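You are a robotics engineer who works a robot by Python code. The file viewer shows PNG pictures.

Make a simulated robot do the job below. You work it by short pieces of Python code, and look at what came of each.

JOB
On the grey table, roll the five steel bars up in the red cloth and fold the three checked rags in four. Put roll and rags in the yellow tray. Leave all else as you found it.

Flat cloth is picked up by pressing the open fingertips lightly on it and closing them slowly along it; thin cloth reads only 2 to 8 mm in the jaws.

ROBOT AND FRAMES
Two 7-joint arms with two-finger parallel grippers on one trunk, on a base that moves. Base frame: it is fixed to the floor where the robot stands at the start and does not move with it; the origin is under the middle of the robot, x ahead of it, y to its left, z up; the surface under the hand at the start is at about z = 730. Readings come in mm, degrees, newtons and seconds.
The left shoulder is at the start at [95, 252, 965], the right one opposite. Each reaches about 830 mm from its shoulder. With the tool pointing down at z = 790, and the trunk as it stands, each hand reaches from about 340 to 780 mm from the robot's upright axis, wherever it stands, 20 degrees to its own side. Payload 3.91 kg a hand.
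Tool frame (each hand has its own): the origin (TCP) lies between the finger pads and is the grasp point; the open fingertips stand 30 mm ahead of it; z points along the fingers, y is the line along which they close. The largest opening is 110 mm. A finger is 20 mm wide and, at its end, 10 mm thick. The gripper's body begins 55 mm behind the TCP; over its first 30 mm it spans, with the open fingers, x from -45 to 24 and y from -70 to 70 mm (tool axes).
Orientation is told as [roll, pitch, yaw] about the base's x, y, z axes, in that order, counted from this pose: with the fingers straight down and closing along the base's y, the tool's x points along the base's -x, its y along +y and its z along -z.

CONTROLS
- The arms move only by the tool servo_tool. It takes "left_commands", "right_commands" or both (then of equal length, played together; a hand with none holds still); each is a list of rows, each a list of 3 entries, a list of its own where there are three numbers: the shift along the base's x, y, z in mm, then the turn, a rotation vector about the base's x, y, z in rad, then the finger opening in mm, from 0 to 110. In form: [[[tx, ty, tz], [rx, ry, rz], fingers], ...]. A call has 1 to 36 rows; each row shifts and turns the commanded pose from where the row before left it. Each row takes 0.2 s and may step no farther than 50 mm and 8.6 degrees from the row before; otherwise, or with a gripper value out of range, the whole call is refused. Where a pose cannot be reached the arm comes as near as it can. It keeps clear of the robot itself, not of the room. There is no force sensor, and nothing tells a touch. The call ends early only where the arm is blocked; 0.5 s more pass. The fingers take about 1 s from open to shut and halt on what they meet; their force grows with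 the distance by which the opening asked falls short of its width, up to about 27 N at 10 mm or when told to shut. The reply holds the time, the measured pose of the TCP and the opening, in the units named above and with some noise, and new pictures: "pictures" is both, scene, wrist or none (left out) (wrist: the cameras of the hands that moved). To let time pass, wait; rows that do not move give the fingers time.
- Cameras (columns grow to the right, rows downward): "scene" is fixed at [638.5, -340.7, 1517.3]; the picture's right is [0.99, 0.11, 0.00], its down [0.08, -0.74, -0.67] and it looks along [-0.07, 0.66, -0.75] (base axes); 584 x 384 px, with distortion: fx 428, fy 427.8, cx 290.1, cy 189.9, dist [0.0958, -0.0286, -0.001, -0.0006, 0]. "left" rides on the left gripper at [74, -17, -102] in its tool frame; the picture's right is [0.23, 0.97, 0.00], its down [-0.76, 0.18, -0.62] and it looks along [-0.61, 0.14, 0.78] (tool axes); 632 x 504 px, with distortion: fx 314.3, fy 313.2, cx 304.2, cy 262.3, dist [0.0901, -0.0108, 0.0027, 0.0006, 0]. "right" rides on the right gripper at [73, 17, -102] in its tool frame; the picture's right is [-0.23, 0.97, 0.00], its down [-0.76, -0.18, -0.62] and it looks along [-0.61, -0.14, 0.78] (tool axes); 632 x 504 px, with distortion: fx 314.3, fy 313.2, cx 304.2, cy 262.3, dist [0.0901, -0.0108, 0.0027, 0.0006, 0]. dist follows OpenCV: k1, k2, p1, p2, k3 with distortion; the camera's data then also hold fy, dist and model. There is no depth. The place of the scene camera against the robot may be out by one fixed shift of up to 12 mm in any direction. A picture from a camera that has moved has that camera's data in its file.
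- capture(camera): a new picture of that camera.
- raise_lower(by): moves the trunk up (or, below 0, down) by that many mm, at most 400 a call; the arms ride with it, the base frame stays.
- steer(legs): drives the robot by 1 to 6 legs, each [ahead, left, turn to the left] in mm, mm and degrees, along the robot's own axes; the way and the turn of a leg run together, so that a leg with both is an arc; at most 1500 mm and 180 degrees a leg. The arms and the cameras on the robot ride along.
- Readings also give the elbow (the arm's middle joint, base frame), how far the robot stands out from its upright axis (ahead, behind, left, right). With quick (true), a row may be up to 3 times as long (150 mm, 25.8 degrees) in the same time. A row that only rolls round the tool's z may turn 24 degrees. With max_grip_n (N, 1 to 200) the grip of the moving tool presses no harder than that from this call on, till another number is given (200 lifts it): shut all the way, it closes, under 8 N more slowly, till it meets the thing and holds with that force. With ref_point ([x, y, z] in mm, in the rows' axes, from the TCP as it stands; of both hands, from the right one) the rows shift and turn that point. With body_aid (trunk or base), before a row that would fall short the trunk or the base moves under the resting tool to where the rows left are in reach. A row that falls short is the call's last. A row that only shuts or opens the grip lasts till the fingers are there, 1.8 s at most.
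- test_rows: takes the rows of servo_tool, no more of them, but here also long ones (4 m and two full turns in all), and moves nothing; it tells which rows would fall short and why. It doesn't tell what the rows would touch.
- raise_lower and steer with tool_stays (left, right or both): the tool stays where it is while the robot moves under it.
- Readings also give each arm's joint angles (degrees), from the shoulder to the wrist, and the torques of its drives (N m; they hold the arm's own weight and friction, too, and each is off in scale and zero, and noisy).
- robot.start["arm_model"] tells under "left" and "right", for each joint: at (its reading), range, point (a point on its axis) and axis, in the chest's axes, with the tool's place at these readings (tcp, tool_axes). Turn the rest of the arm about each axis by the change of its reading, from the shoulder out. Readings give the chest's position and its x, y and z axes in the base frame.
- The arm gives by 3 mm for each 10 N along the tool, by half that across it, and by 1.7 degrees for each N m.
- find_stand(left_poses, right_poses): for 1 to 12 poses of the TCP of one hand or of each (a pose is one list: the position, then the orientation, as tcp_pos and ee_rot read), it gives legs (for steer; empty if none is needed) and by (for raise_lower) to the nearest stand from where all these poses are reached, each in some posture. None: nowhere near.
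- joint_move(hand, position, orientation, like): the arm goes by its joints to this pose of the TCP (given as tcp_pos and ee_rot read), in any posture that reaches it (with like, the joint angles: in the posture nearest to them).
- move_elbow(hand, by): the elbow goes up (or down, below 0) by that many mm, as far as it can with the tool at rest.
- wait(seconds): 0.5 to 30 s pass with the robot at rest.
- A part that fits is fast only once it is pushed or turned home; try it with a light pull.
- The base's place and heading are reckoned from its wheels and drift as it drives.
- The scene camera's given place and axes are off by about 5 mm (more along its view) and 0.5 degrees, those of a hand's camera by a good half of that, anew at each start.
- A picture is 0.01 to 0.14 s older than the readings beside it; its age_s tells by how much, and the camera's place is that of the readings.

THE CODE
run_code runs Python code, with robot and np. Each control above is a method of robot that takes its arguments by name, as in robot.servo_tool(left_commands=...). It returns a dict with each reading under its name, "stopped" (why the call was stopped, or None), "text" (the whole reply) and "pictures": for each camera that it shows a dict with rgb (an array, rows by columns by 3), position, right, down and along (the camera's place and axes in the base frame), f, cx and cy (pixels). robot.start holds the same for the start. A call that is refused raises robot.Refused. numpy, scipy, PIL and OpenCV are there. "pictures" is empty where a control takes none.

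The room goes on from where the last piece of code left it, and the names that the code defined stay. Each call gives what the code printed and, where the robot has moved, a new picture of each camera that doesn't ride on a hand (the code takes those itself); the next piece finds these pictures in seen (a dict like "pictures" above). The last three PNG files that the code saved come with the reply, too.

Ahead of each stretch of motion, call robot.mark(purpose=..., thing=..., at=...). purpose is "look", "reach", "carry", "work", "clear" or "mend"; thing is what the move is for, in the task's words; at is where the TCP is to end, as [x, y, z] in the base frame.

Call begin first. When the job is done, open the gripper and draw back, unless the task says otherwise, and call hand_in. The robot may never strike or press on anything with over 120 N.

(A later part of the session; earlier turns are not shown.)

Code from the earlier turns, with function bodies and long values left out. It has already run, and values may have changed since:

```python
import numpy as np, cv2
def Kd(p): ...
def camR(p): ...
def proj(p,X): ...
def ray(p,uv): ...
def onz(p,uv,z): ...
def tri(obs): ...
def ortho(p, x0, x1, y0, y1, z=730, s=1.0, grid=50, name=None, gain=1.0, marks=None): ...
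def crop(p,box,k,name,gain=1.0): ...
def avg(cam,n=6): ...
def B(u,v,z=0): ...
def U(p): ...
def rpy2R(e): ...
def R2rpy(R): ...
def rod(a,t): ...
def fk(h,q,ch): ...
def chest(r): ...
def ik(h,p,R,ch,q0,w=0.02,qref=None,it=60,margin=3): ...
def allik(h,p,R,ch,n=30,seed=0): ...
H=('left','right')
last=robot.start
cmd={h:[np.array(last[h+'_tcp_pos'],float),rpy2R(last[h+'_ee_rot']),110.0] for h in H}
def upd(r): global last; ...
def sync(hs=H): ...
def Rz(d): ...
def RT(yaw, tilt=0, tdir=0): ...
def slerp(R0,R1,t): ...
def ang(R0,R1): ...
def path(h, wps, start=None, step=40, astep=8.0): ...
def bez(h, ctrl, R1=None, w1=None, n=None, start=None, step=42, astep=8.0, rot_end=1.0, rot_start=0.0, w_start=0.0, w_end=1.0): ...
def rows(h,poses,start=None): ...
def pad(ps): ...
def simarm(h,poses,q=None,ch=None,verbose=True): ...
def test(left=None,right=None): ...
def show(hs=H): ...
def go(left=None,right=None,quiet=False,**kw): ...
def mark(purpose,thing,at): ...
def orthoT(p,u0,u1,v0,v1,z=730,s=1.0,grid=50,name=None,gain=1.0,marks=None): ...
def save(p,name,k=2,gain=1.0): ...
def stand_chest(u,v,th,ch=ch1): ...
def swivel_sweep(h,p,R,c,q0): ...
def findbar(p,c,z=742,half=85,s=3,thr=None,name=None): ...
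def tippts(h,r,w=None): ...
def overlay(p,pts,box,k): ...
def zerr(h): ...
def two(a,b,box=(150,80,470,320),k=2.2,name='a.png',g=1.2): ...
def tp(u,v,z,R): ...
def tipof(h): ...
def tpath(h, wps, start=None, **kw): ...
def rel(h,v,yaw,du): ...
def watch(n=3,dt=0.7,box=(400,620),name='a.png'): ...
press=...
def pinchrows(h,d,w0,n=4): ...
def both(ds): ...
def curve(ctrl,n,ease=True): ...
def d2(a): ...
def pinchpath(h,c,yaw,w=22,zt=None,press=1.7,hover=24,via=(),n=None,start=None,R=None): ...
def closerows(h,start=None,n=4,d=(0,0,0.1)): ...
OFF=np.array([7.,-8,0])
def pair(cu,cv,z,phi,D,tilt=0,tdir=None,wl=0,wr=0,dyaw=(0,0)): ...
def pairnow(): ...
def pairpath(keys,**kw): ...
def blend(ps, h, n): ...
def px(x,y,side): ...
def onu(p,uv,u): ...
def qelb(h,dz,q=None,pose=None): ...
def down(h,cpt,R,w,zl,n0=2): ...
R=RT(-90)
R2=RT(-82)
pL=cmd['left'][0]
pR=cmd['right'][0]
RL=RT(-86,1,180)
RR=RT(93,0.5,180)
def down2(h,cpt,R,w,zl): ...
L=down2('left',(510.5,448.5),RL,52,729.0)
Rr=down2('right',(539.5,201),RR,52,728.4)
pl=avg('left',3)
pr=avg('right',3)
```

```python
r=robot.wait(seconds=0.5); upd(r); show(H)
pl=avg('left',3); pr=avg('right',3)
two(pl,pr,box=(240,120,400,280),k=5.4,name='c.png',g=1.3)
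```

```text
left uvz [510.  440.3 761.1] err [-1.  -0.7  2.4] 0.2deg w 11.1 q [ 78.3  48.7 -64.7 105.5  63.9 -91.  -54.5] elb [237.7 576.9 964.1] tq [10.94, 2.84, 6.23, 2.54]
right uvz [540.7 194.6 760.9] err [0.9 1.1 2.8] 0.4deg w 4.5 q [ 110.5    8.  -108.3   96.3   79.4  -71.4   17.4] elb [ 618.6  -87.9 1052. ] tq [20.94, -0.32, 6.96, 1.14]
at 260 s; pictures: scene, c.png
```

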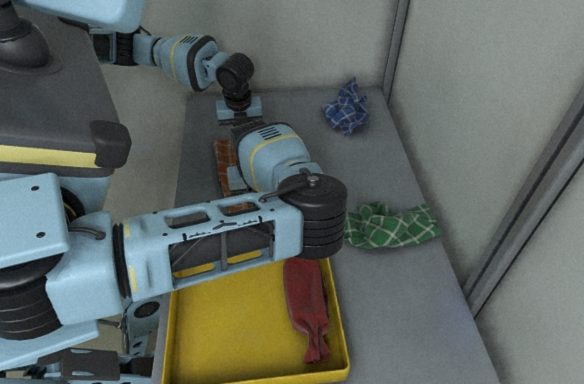

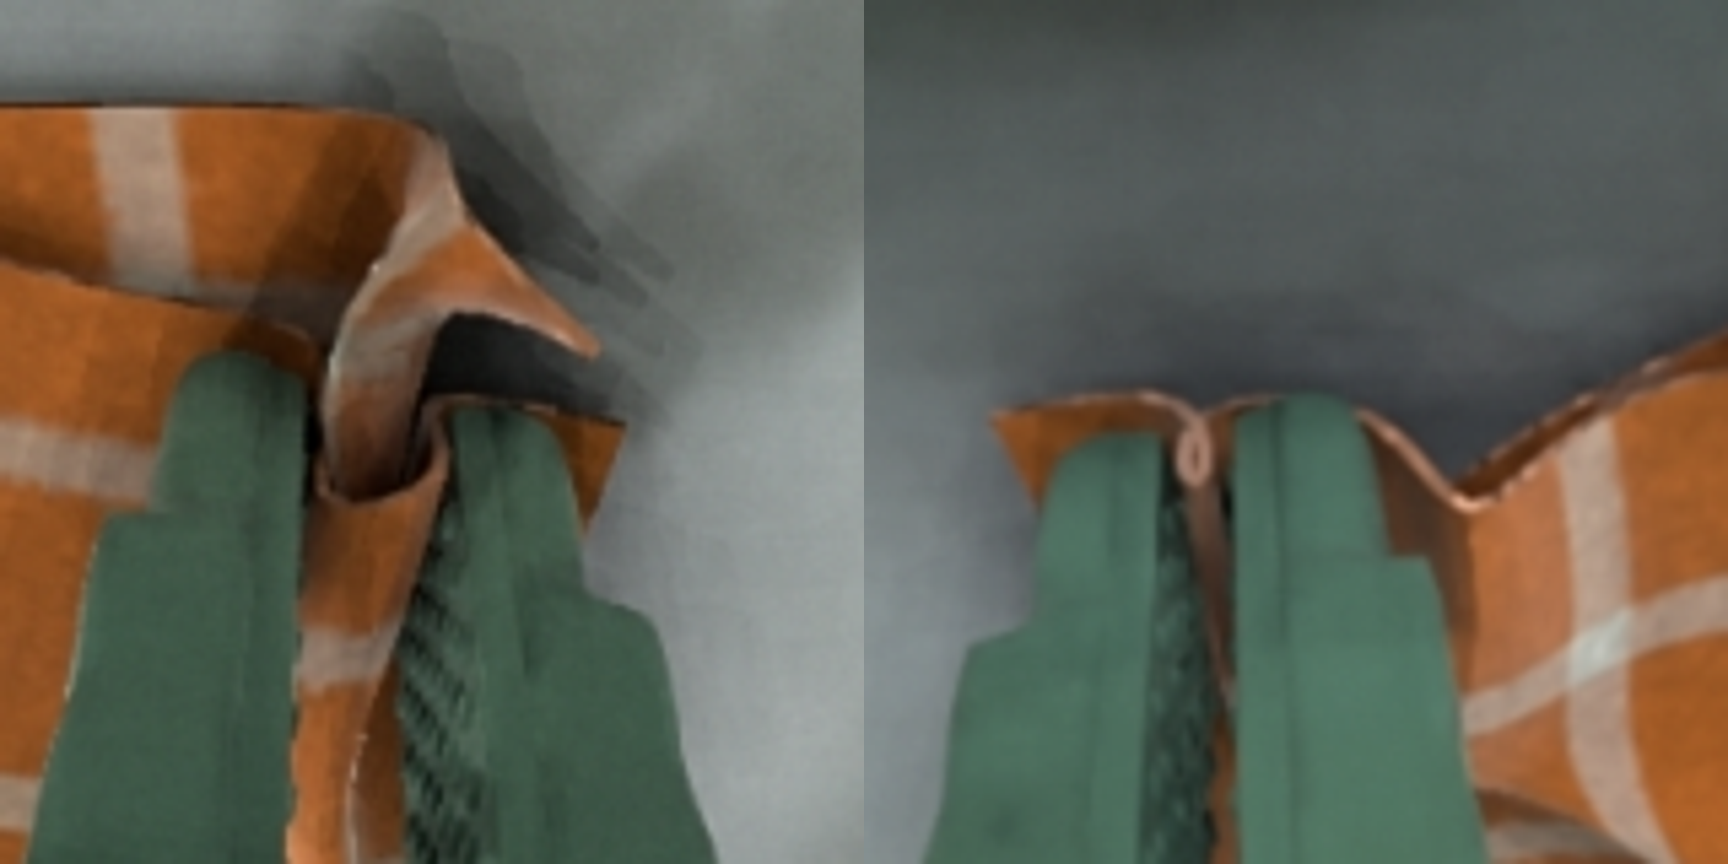

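```python
p,R,w=cmd['left']
L=[(p+B(0,1.2*i,0.15*i),R,11+41*i/4) for i in range(1,5)]
L+=path('left',[(L[-1][0]+[0,0,12],None,52,1)],start=L[-1])
L+=bez('left',[L[-1][0]+[0,0,25],B(533,432,802)],RT(4),54,n=5,astep=22,start=L[-1]) if False else []
p1=L[-1][0]; pe=B(533,428,800)
for f in np.linspace(0,1,6)[1:]:
    L.append((p1+(pe-p1)*np.array([f,f,min(1,f*2)]),RT(-86+90*f),54))
mark('mend','orange rag, left corner of the top layer',L[-1][0])
try:
    print(test(L))
except Exception as e: print(e)
```

```text
sim left q end [  75.1   42.2  -52.4  105.1   60.9 -101.7   33.8] elbow end [256.4 556.3 942. ] max v 580 min z 942 err 0.0
 test 10 rows: every row is in reach
True
at 260 s; pictures: scene
```

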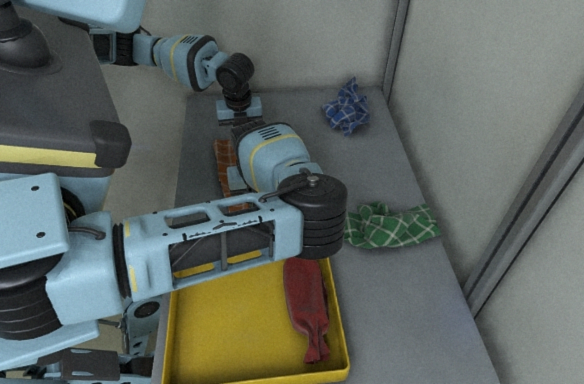

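```python
L=L[:5]
for f in np.linspace(0,1,12)[1:]:
    L.append((p1+(pe-p1)*np.array([f,f,min(1,f*4)]),RT(-86+90*f),54))
go(L)
pl=avg('left',3); pr=avg('right',3)
two(pl,pr,box=(20,40,620,360),k=1.5,name='c.png',g=1.1)
orthoT(pl,420,620,330,510,z=732,s=4,name='a.png',gain=1.1)
```

```text
t 263.2
left uvz [531.7 426.7 799.8] err [-1.3 -1.3 -0.2] 0.2deg w 54.0 q [  74.9   42.1  -52.1  105.4   60.8 -102.2   34.1] elb [257.  555.5 940.1] tq [13.38, 2.98, 7.62, 3.14]
at 263 s; pictures: scene, c.png, a.png
```

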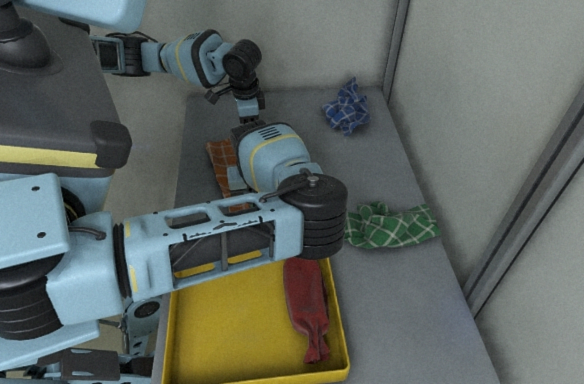

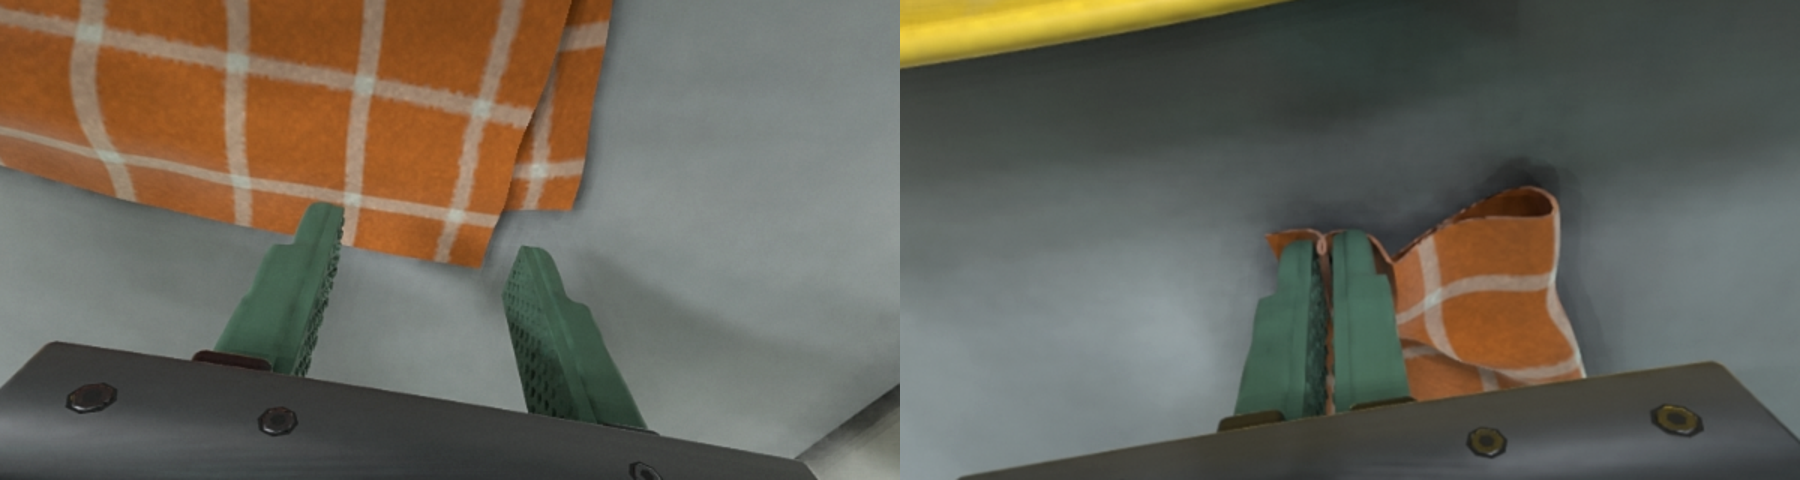

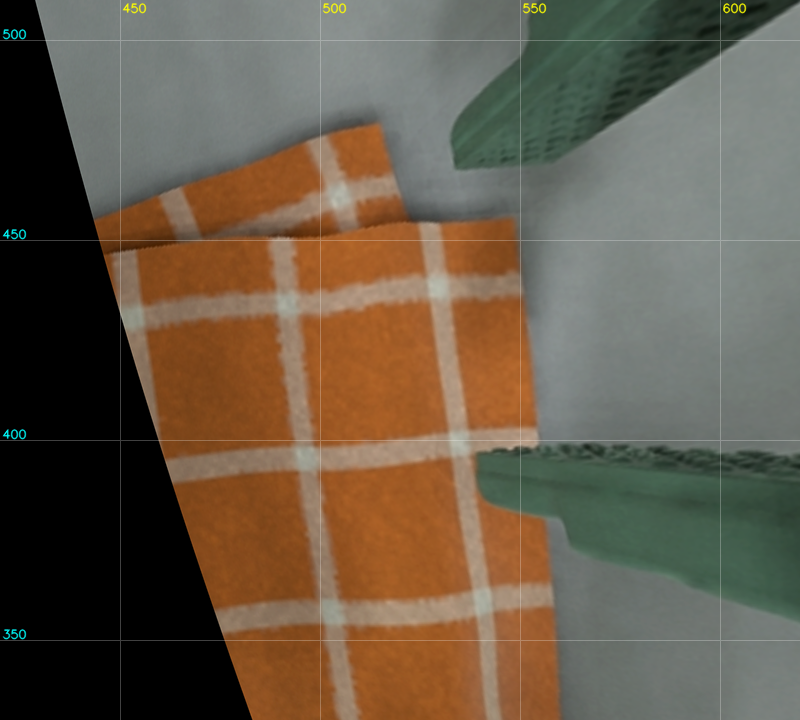

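```python
RL=RT(6)
L=path('left',[(tp(544.7,419,754,RL),RL,52,1),(None,None,52,1),(tp(544.7,419,738,RL),RL,52,1),(tp(544.7,419,728.6,RL),RL,52,1),(None,None,52,1)])
go(L); press(['left'])
go(closerows('left',n=7,d=B(7.5,0.7,-0.3)))
pl=avg('left',3); crop(pl,(140,60,500,300),3,'c.png',1.1)
```

```text
t 264.4
left uvz [544.4 417.6 761.7] err [-0.3 -1.4  3.1] 0.4deg w 51.9 q [ 72.9  38.9 -54.  100.3  56.8 -97.9  34. ] elb [263.3 542.  924. ] tq [11.51, 2.23, 5.79, 2.07]
t 266.1
left uvz [551.4 416.3 761.4] err [-0.8 -3.4  3.1] 0.5deg w 3.0 q [ 73.4  37.9 -54.1  98.8  56.8 -97.8  33.5] elb [268.9 539.1 924.2] tq [12.72, 4.62, 6.17, 1.19]
at 266 s; pictures: scene, c.png
```

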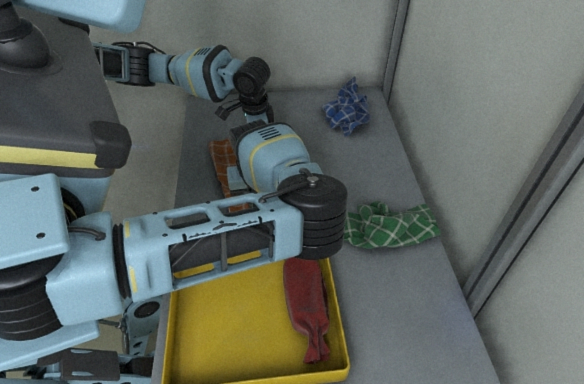

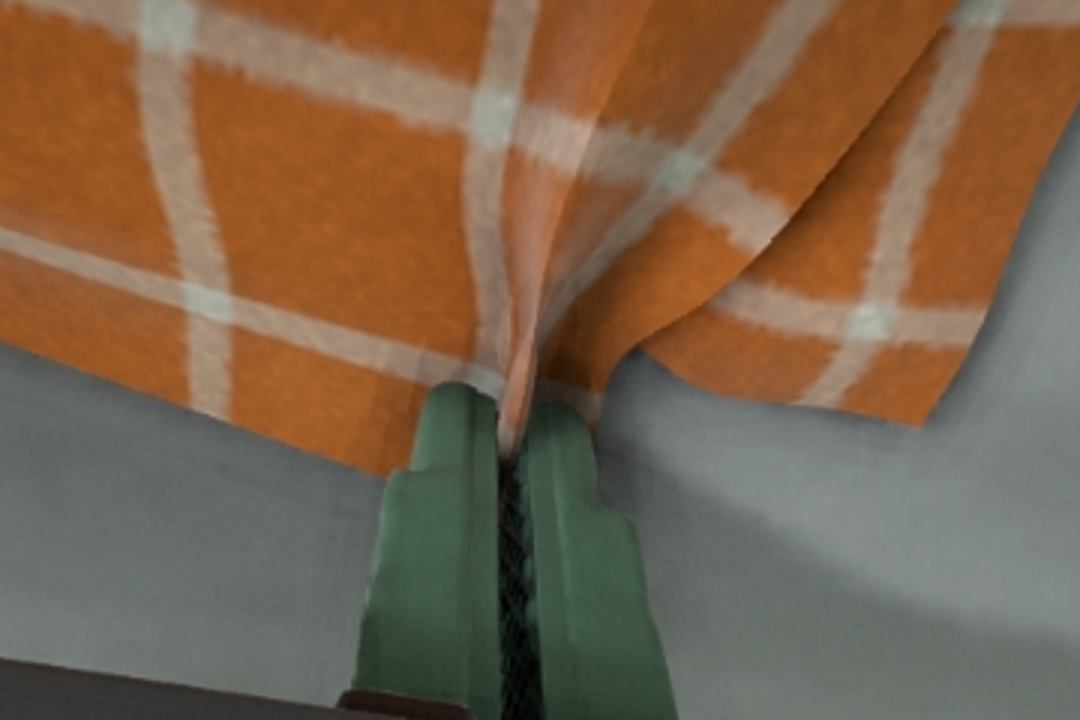

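```python
a=U(cmd['left'][0]); b=U(cmd['right'][0]); print(a,b)
L=bez('left',[B(a[0]-4,418,800),B(530,418,900),B(570,418,1010),B(655,418,1040)],RT(0),0,n=11)
Rr=bez('right',[B(b[0]-6,195,790),B(526,196,870),B(567,197,973),B(652,197,1003)],RT(90),0,n=11)
print([round(np.linalg.norm(U(x[0])-U(y[0])+OFF)) for x,y in zip(L,Rr)])
mark('work','orange rag, lift by its far edge',L[-1][0])
ok=test(L,Rr)
```

```text
[552.2 419.7 758.3] [539.8 193.5 758.1]
[217, 216, 215, 215, 215, 215, 215, 215, 216, 216, 216]
 sim left q end [ 116.4   26.   -63.    73.6   79.9 -114.    25.5] elbow end [ 387.   513.1 1109.9] max v 566 min z 934 err 0.0
 sim right q end [130.4  12.  -91.5  82.4 101.  -92.3  -0.1] elbow end [ 622.2 -109.6 1174.9] max v -89 min z 1066 err 0.0
 test 11 rows: every row is in reach
at 266 s; pictures: scene
```

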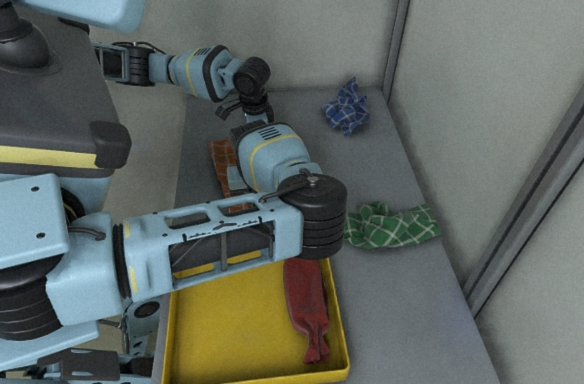

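```python
L=bez('left',[B(a[0]-4,413,800),B(530,413,900),B(570,413,1010),B(655,413,1040)],RT(0),0,n=11)
go(L,Rr)
pl=avg('left',3); pr=avg('right',3)
two(pl,pr,box=(20,0,620,360),k=1.5,name='c.png',g=1.1)
```

```text
t 268.8
left uvz [ 653.8  411.3 1040.5] err [-1.2 -1.7  0.5] 0.4deg w 2.7 q [ 124.8   28.5  -78.5   74.5   91.6 -105.2   27.3] elb [ 377.5  521.7 1148.9] tq [18.02, -0.26, 7.94, 0.37]
right uvz [ 652.6  197.1 1003.6] err [0.6 0.1 0.6] 0.5deg w 4.5 q [129.5  12.2 -90.6  82.6 100.2 -92.7  -0.4] elb [ 623.5 -110.3 1173. ] tq [27.47, 0.6, 7.96, -0.95]
at 269 s; pictures: scene, c.png
```

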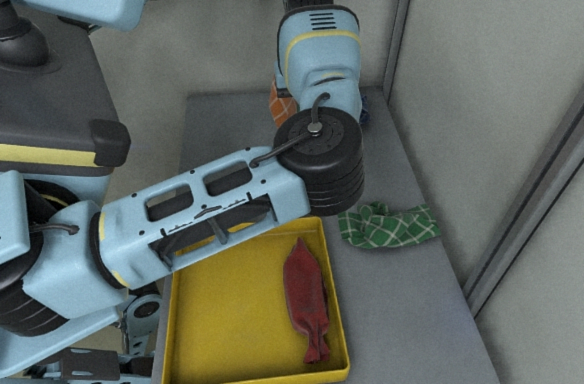

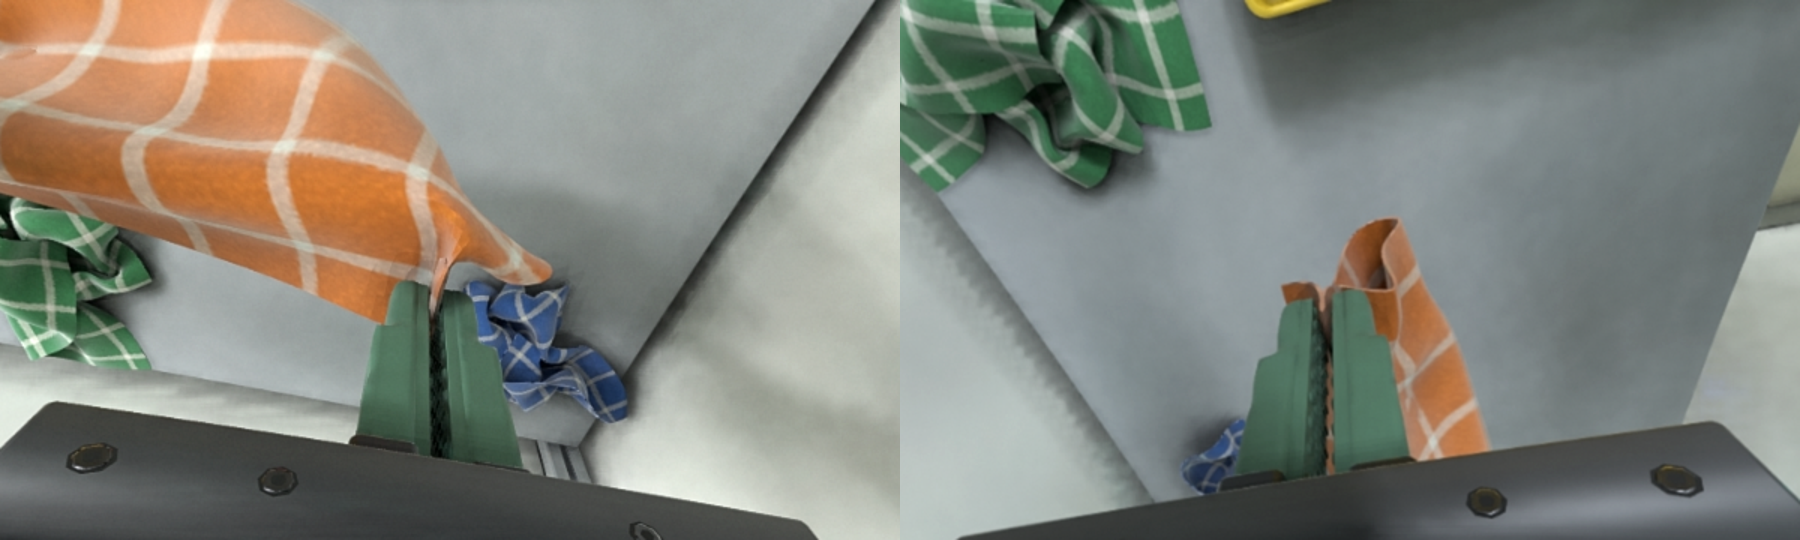

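```python
pr=avg('right',5); crop(pr,(250,125,410,345),5.5,'a.png',1.3)
ps=avg('scene',6); crop(ps,(240,50,340,150),8,'b.png',1.3)
pl=avg('left',3); crop(pl,(0,0,632,330),2,'c.png',1.0)
for dz in (0,40,80,120,160,218):
    print(dz,np.round(proj(pr,B(652,185,973-dz)),0))
```

```text
0 [300. 190.]
40 [301. 157.]
80 [301. 134.]
120 [301. 117.]
160 [302. 104.]
218 [302.  89.]
at 272 s; pictures: a.png, b.png, c.png
```

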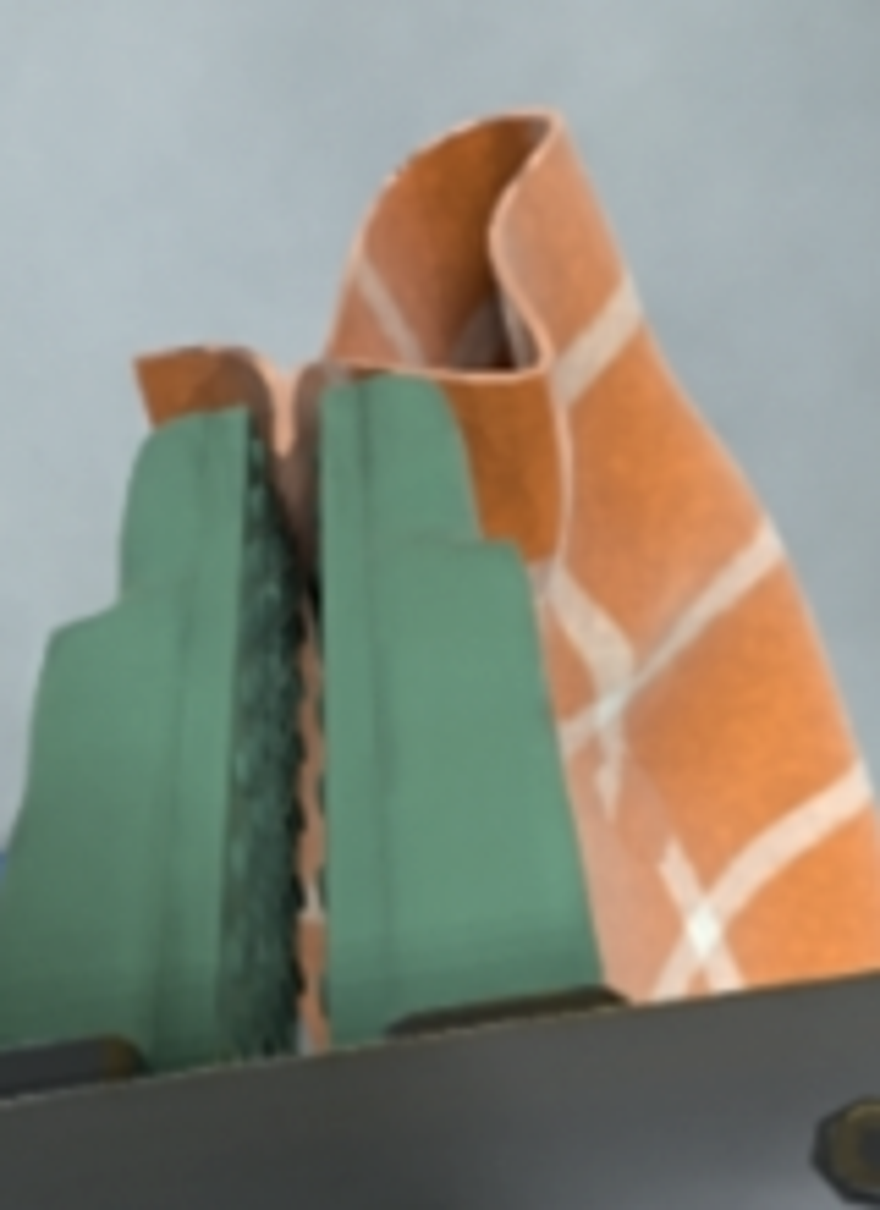

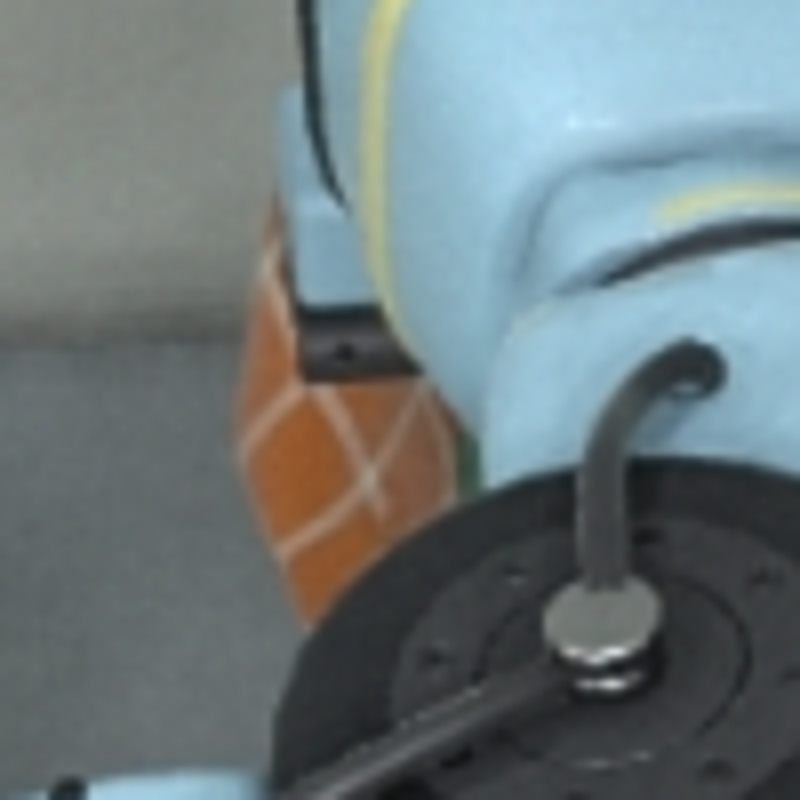

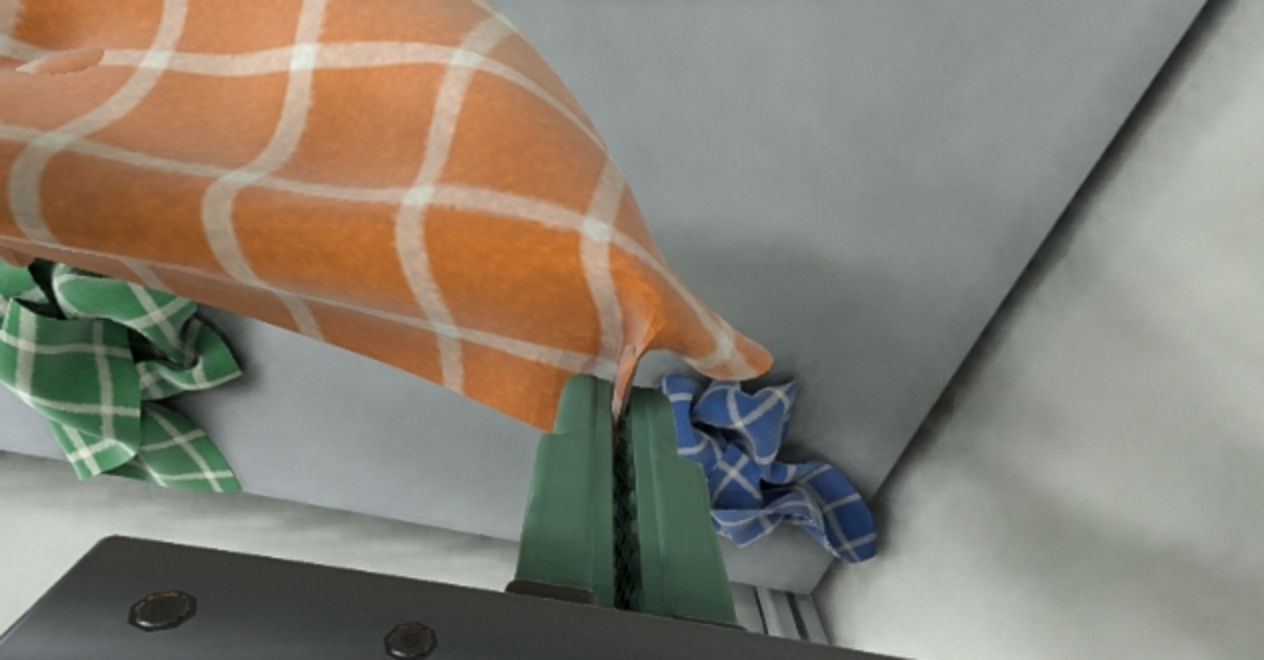

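```python
X=tri([(pl,(30,31)),(pr,(366,272))]); print(X if not isinstance(X,tuple) else (U(X[0]),X[1:]))
try: print(U(X))
except Exception as e: pass
two(pl,pl,box=(0,0,100,70),k=9,name='a.png',g=1.1)
crop(pr,(330,230,410,320),10,'b.png',1.2)
print(tipof('left'),tipof('right'))
```

```text
(array([625.1, 267.1, 943.3]), ([1.5782156640737397, 1.5782156640737501],))
[ 655.  413. 1010.] [652. 197. 973.]
at 272 s; pictures: a.png, b.png
```

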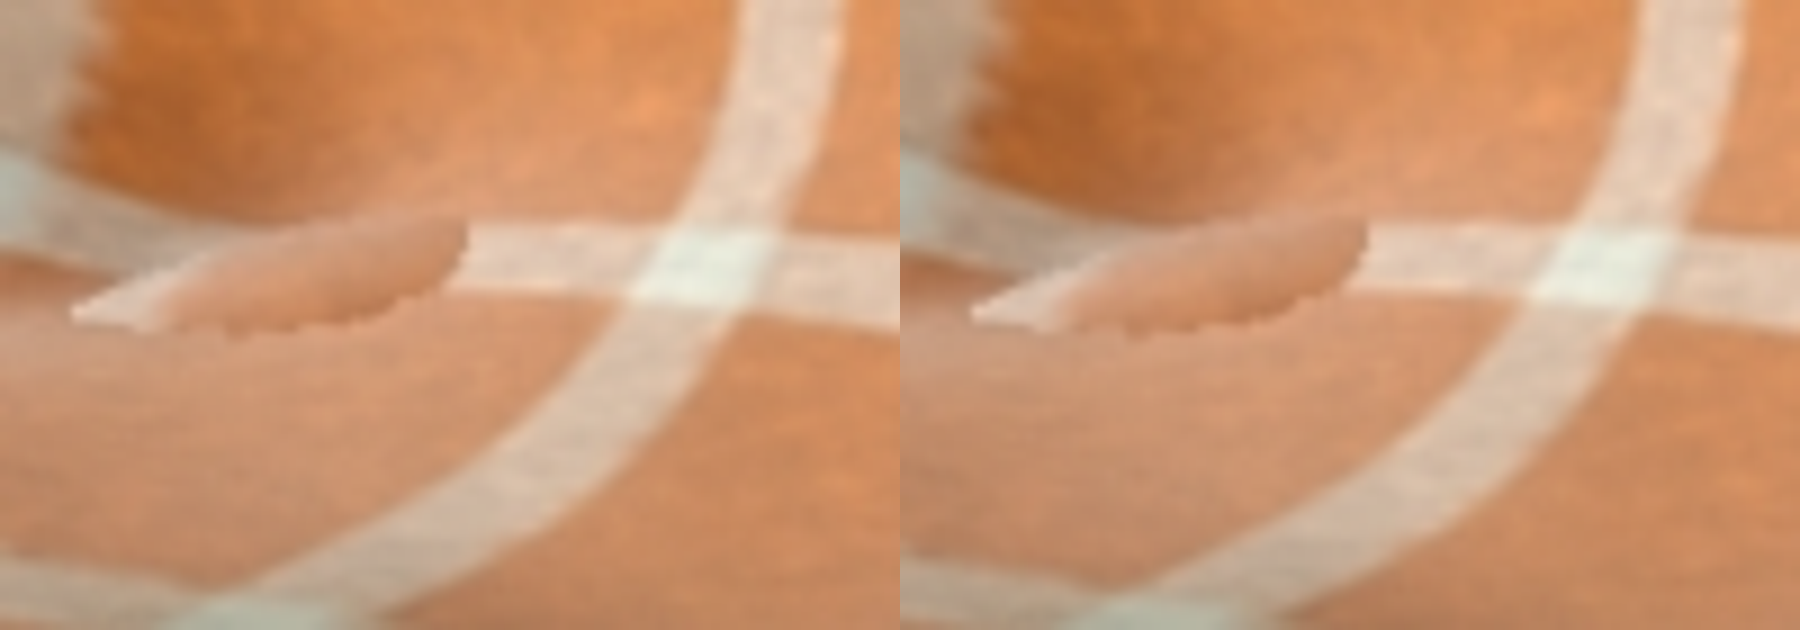

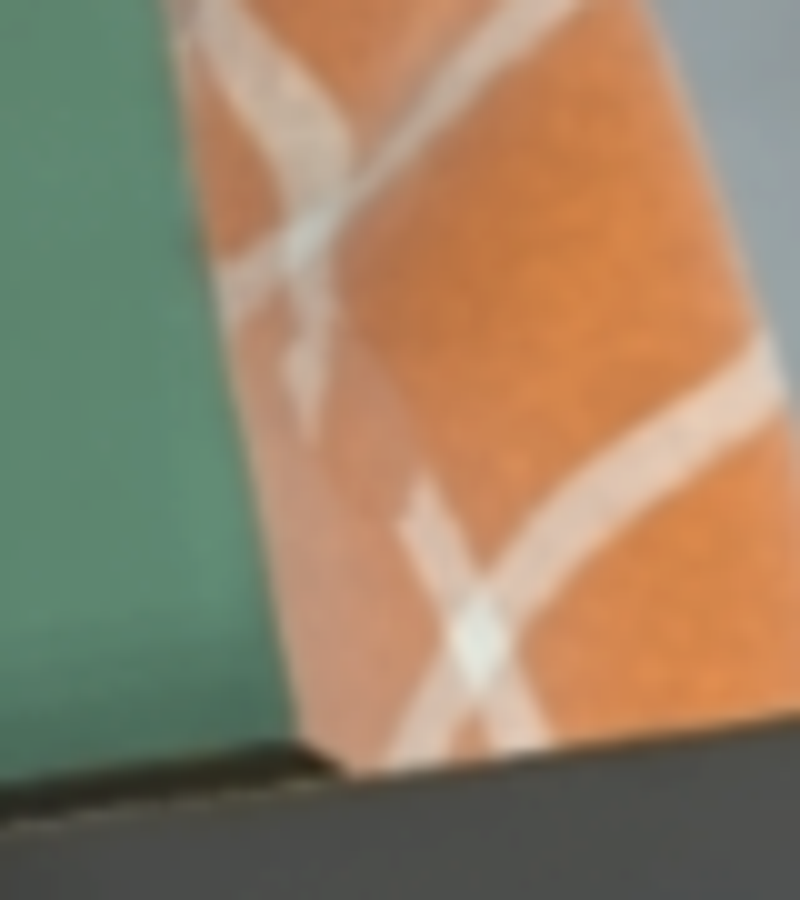

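```python
p=cmd['right'][0]
Rr=[(p,RT(110),0),(p,RT(130),0),(p,RT(130),0)]
mark('look','orange rag, far face',p)
go(right=Rr)
pr=avg('right',4); crop(pr,(120,60,480,360),3.4,'a.png',1.3)
```

```text
t 272.6
right uvz [ 652.6  197.5 1003.7] err [0.6 0.5 0.7] 0.2deg w 4.5 q [128.5  12.  -88.9  82.5  98.8 -94.2 -39.9] elb [ 624.9 -108.5 1166.2] tq [25.15, 0.62, 8.58, -0.9]
at 273 s; pictures: scene, a.png
```

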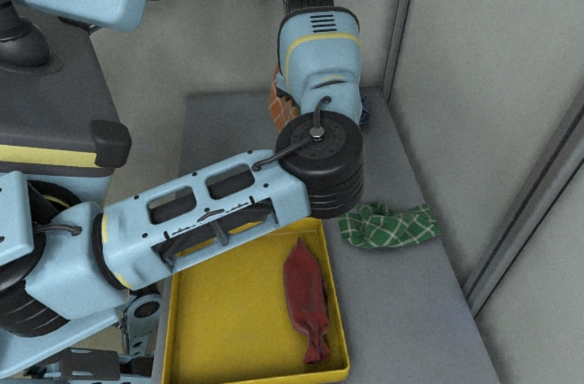

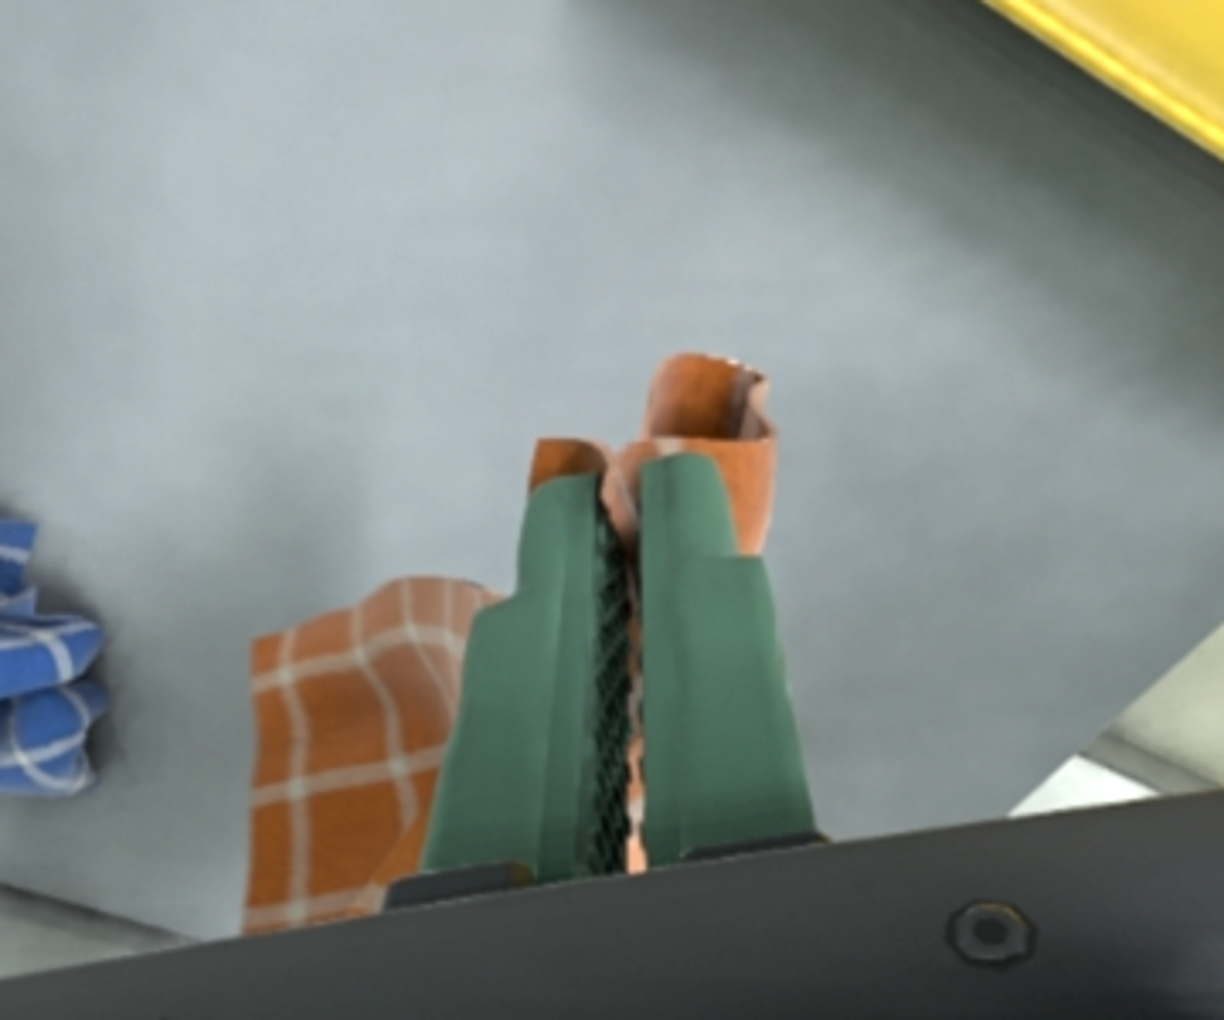

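```python
a0=tipof('left'); b0=tipof('right')-OFF; a1=np.array([640,385,1075.]); d0=b0-a0; d1=np.array([-20,-75,-188.])
RL0,RR0=cmd['left'][1],cmd['right'][1]; RL1=RT(0,45,0); RR1=RT(90,75,90)
L=[];Rr=[]; n=11
for i in range(1,n+1):
    f=i/n; a=a0+(a1-a0)*f; d=d0+(d1-d0)*f; d*= (np.linalg.norm(d0)*(1-f)+np.linalg.norm(d1)*f-3*np.sin(np.pi*f))/np.linalg.norm(d)
    Ra=slerp(RL0,RL1,f); Rb=slerp(RR0,RR1,f)
    L.append((tp(*a,Ra),Ra,0)); Rr.append((tp(*(a+d+OFF),Rb),Rb,0))
print(np.linalg.norm(d0),np.linalg.norm(d1),U(Rr[-1][0]))
ok=test(L,Rr)
q,E,_=simarm('right',Rr,verbose=False); print(U(fk('right',q,chest(last))[2].T).T.round(0) if False else [U(x).round(0) for x in fk('right',q,chest(last))[2]])
```

```text
211.5017730422135 203.39370688396434 [627.  273.  894.8]
 sim left q end [121.7  49.4 -71.1 118.3  67.4 -78.1  49.8] elbow end [ 280.7  595.  1132.3] max v 595 min z 1132 err 0.0
 sim right q end [ 84.7  28.  -75.5 101.   66.7 -17.9  -6.8] elbow end [ 589.9 -216.9  944.2] max v -132 min z 944 err 0.0
 test 11 rows: every row is in reach
[array([ 279., -114., 1111.]), array([ 303., -180., 1111.]), array([ 387., -200., 1061.]), array([ 590., -217.,  944.]), array([ 619., -119.,  934.]), array([627.,  89., 944.]), array([627., 143., 930.])]
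at 273 s; pictures: scene
```

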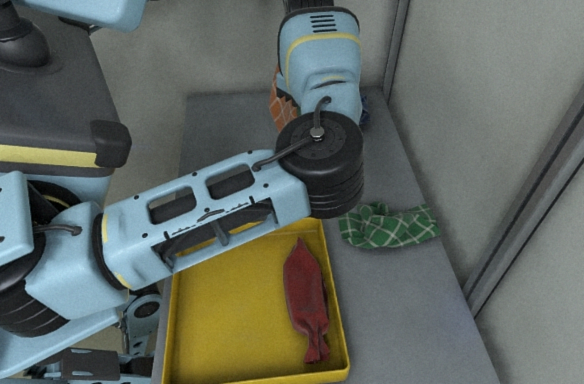

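```python
mark('mend','orange rag, free its lower half',Rr[-1][0]); go(L,Rr)
pl=avg('left',3); pr=avg('right',3); ps=avg('scene',5)
two(pl,pr,box=(0,0,632,400),k=1.4,name='c.png',g=1.1); crop(ps,(200,0,400,200),5,'b.png',1.3)
```

```text
t 275.9
left uvz [ 617.8  383.5 1097.2] err [-1.  -1.5  1. ] 0.4deg w 2.7 q [121.8  49.3 -70.8 118.5  67.5 -78.3  49.7] elb [ 280.8  594.7 1132.1] tq [14.05, -0.97, 8.4, -1.81]
right uvz [627.2 273.3 895.6] err [0.2 0.3 0.8] 0.5deg w 3.9 q [ 84.8  27.9 -75.4 101.   67.2 -17.7  -7.6] elb [ 590.2 -216.8  943.9] tq [21.91, -0.27, 8.87, 3.97]
at 276 s; pictures: scene, c.png, b.png
```

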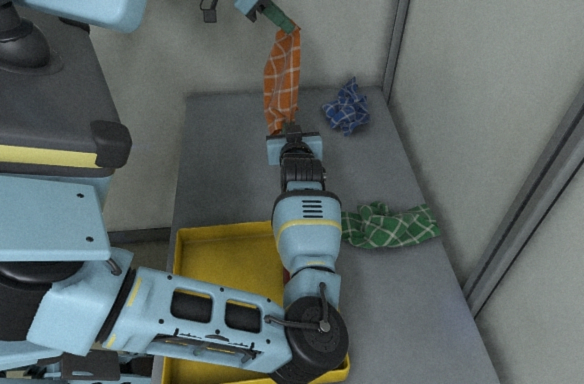

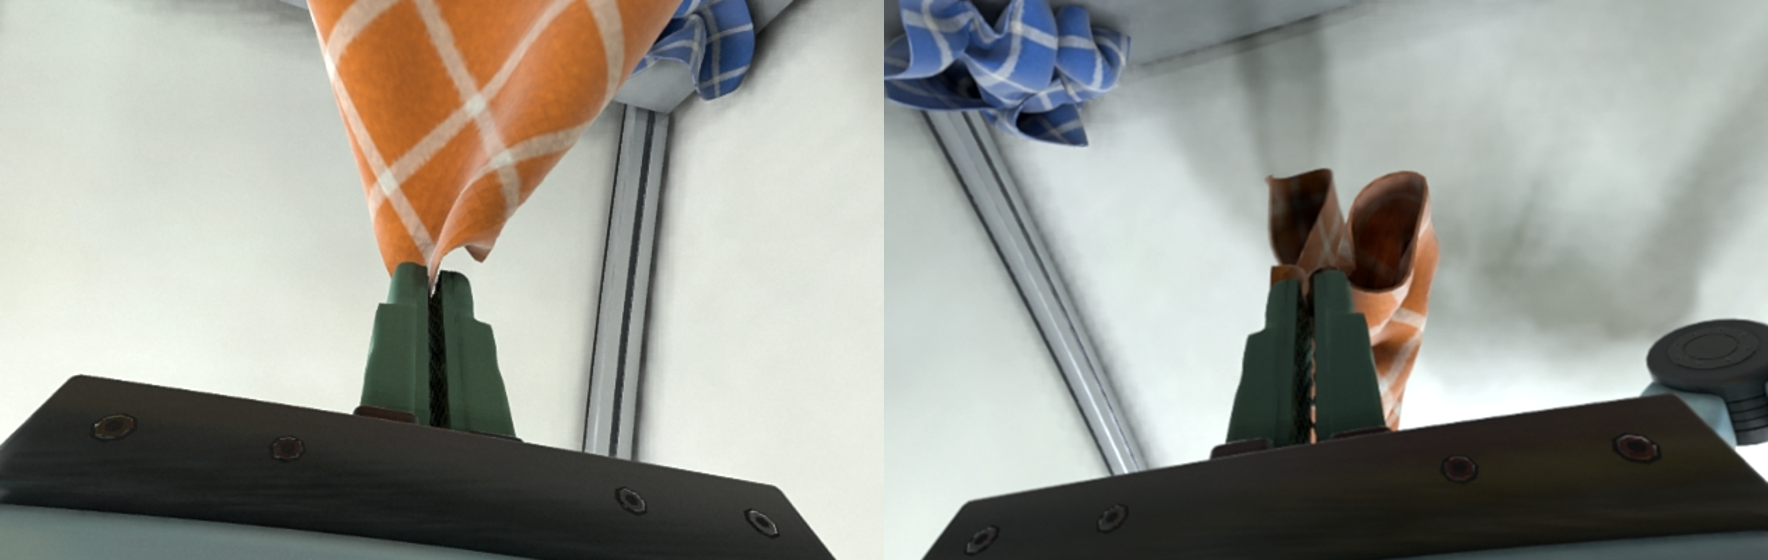

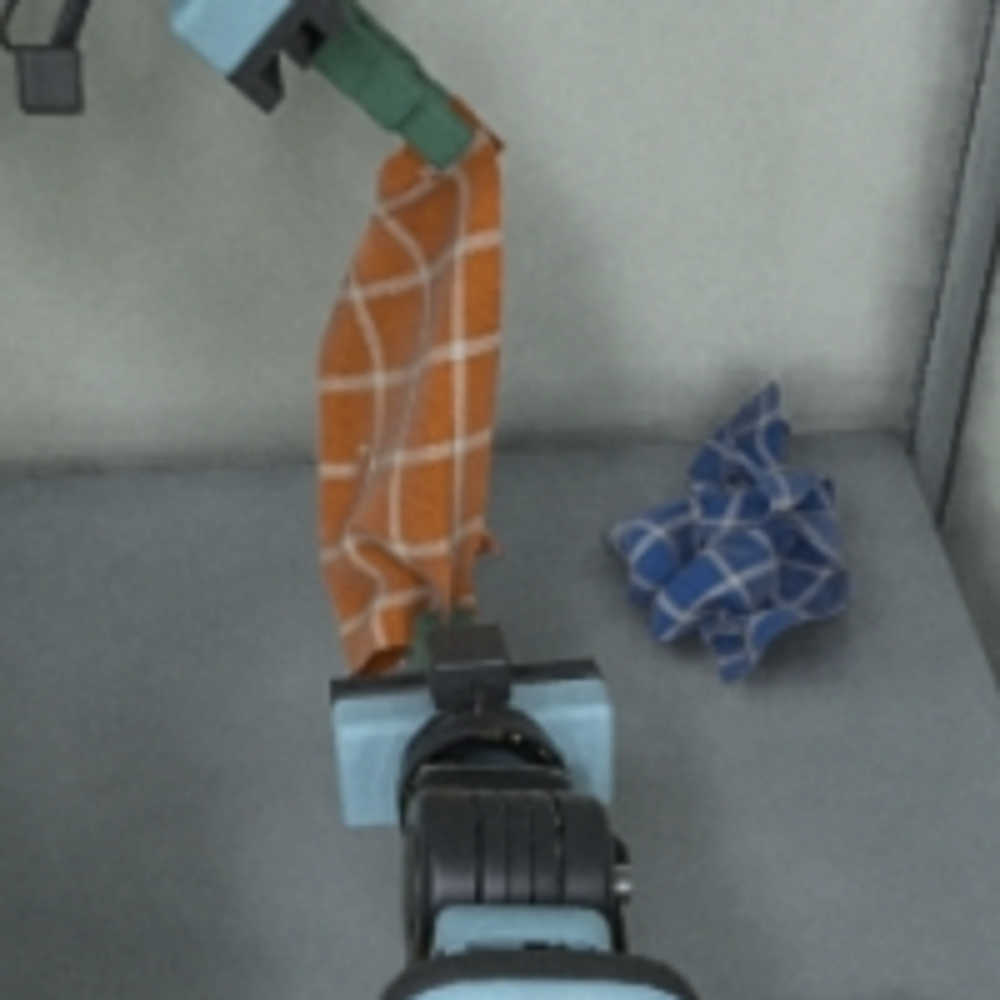

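```python
p,R,w=cmd['right']
Rr=[(p+B(0,-3,0),R,22),(p+B(0,-10,1),R,44),(p+B(0,-25,3),R,50),(p+B(0,-40,5),R,50),(p+B(0,-40,5),R,50)]
go(right=Rr)
r=robot.wait(seconds=1.0); upd(r)
pl=avg('left',3); pr=avg('right',3); ps=avg('scene',5)
crop(pr,(60,0,560,380),2.2,'c.png',1.2); crop(ps,(200,0,400,200),5,'b.png',1.3)
```

```text
t 278.2
right uvz [627.3 232.8 899.7] err [ 0.3 -0.2 -0.1] 0.3deg w 50.4 q [ 84.9  35.1 -76.  107.   71.3 -16.7  -9.7] elb [ 588.4 -257.2  953.9] tq [22.46, 0.34, 8.18, 3.62]
at 280 s; pictures: scene, c.png, b.png
```

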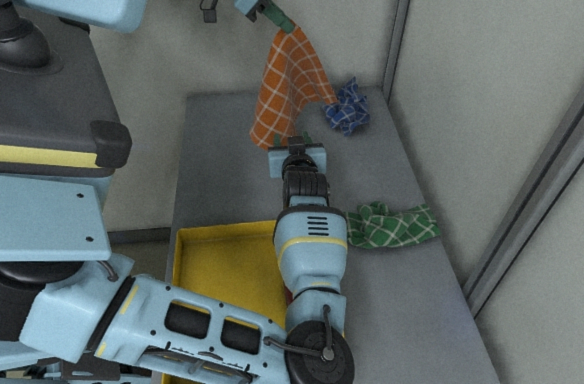

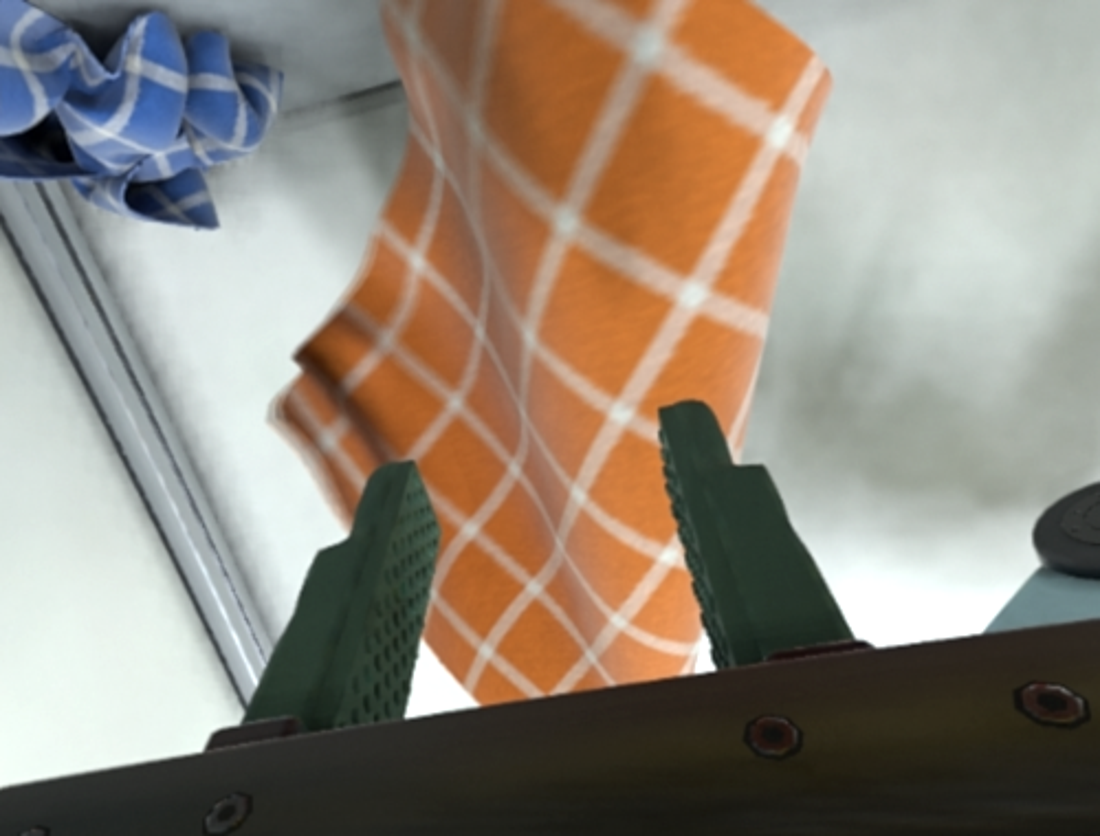

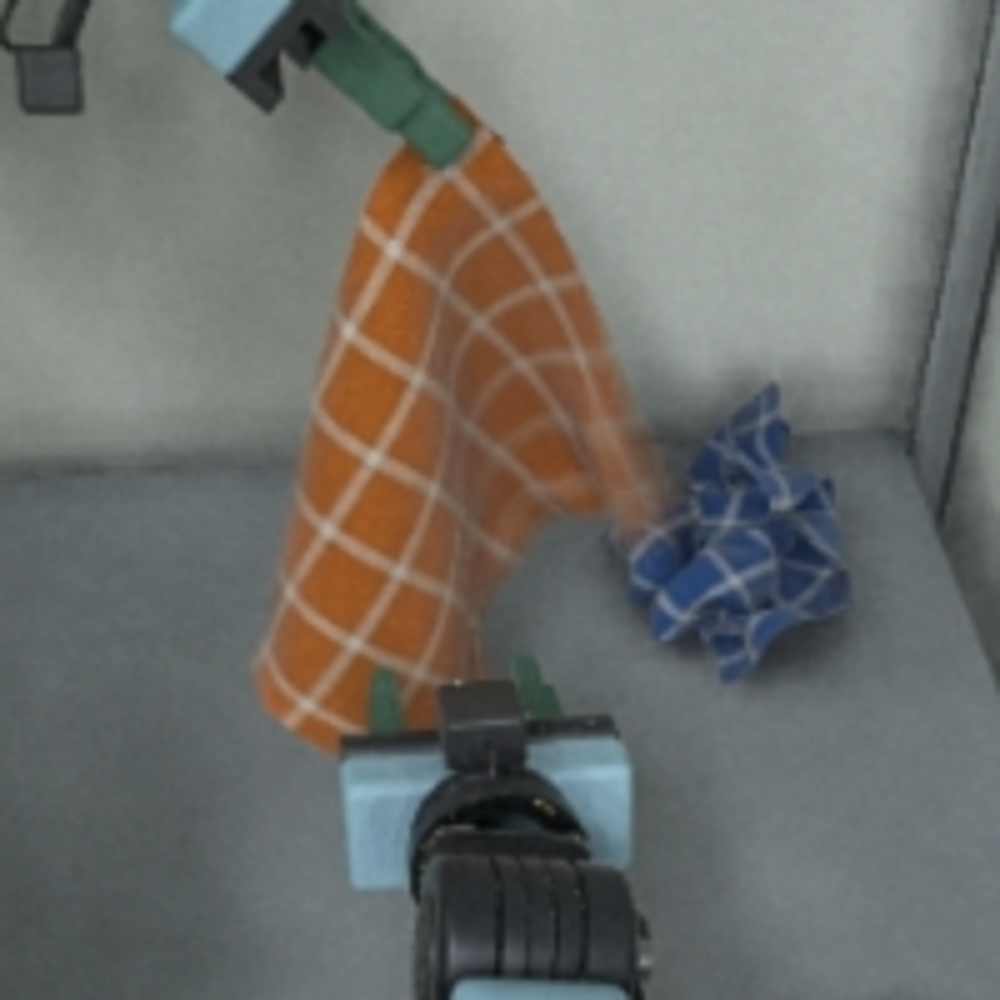

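```python
r=robot.wait(seconds=1.5); upd(r)
pr=avg('right',2); ps=avg('scene',3); pl=avg('left',2)
crop(pr,(60,0,560,380),2.2,'c.png',1.2); crop(ps,(200,0,400,200),5,'b.png',1.3); crop(pl,(0,0,632,400),1.6,'a.png',1.0)
```

```text
at 283 s; pictures: scene, c.png, b.png, a.png
```

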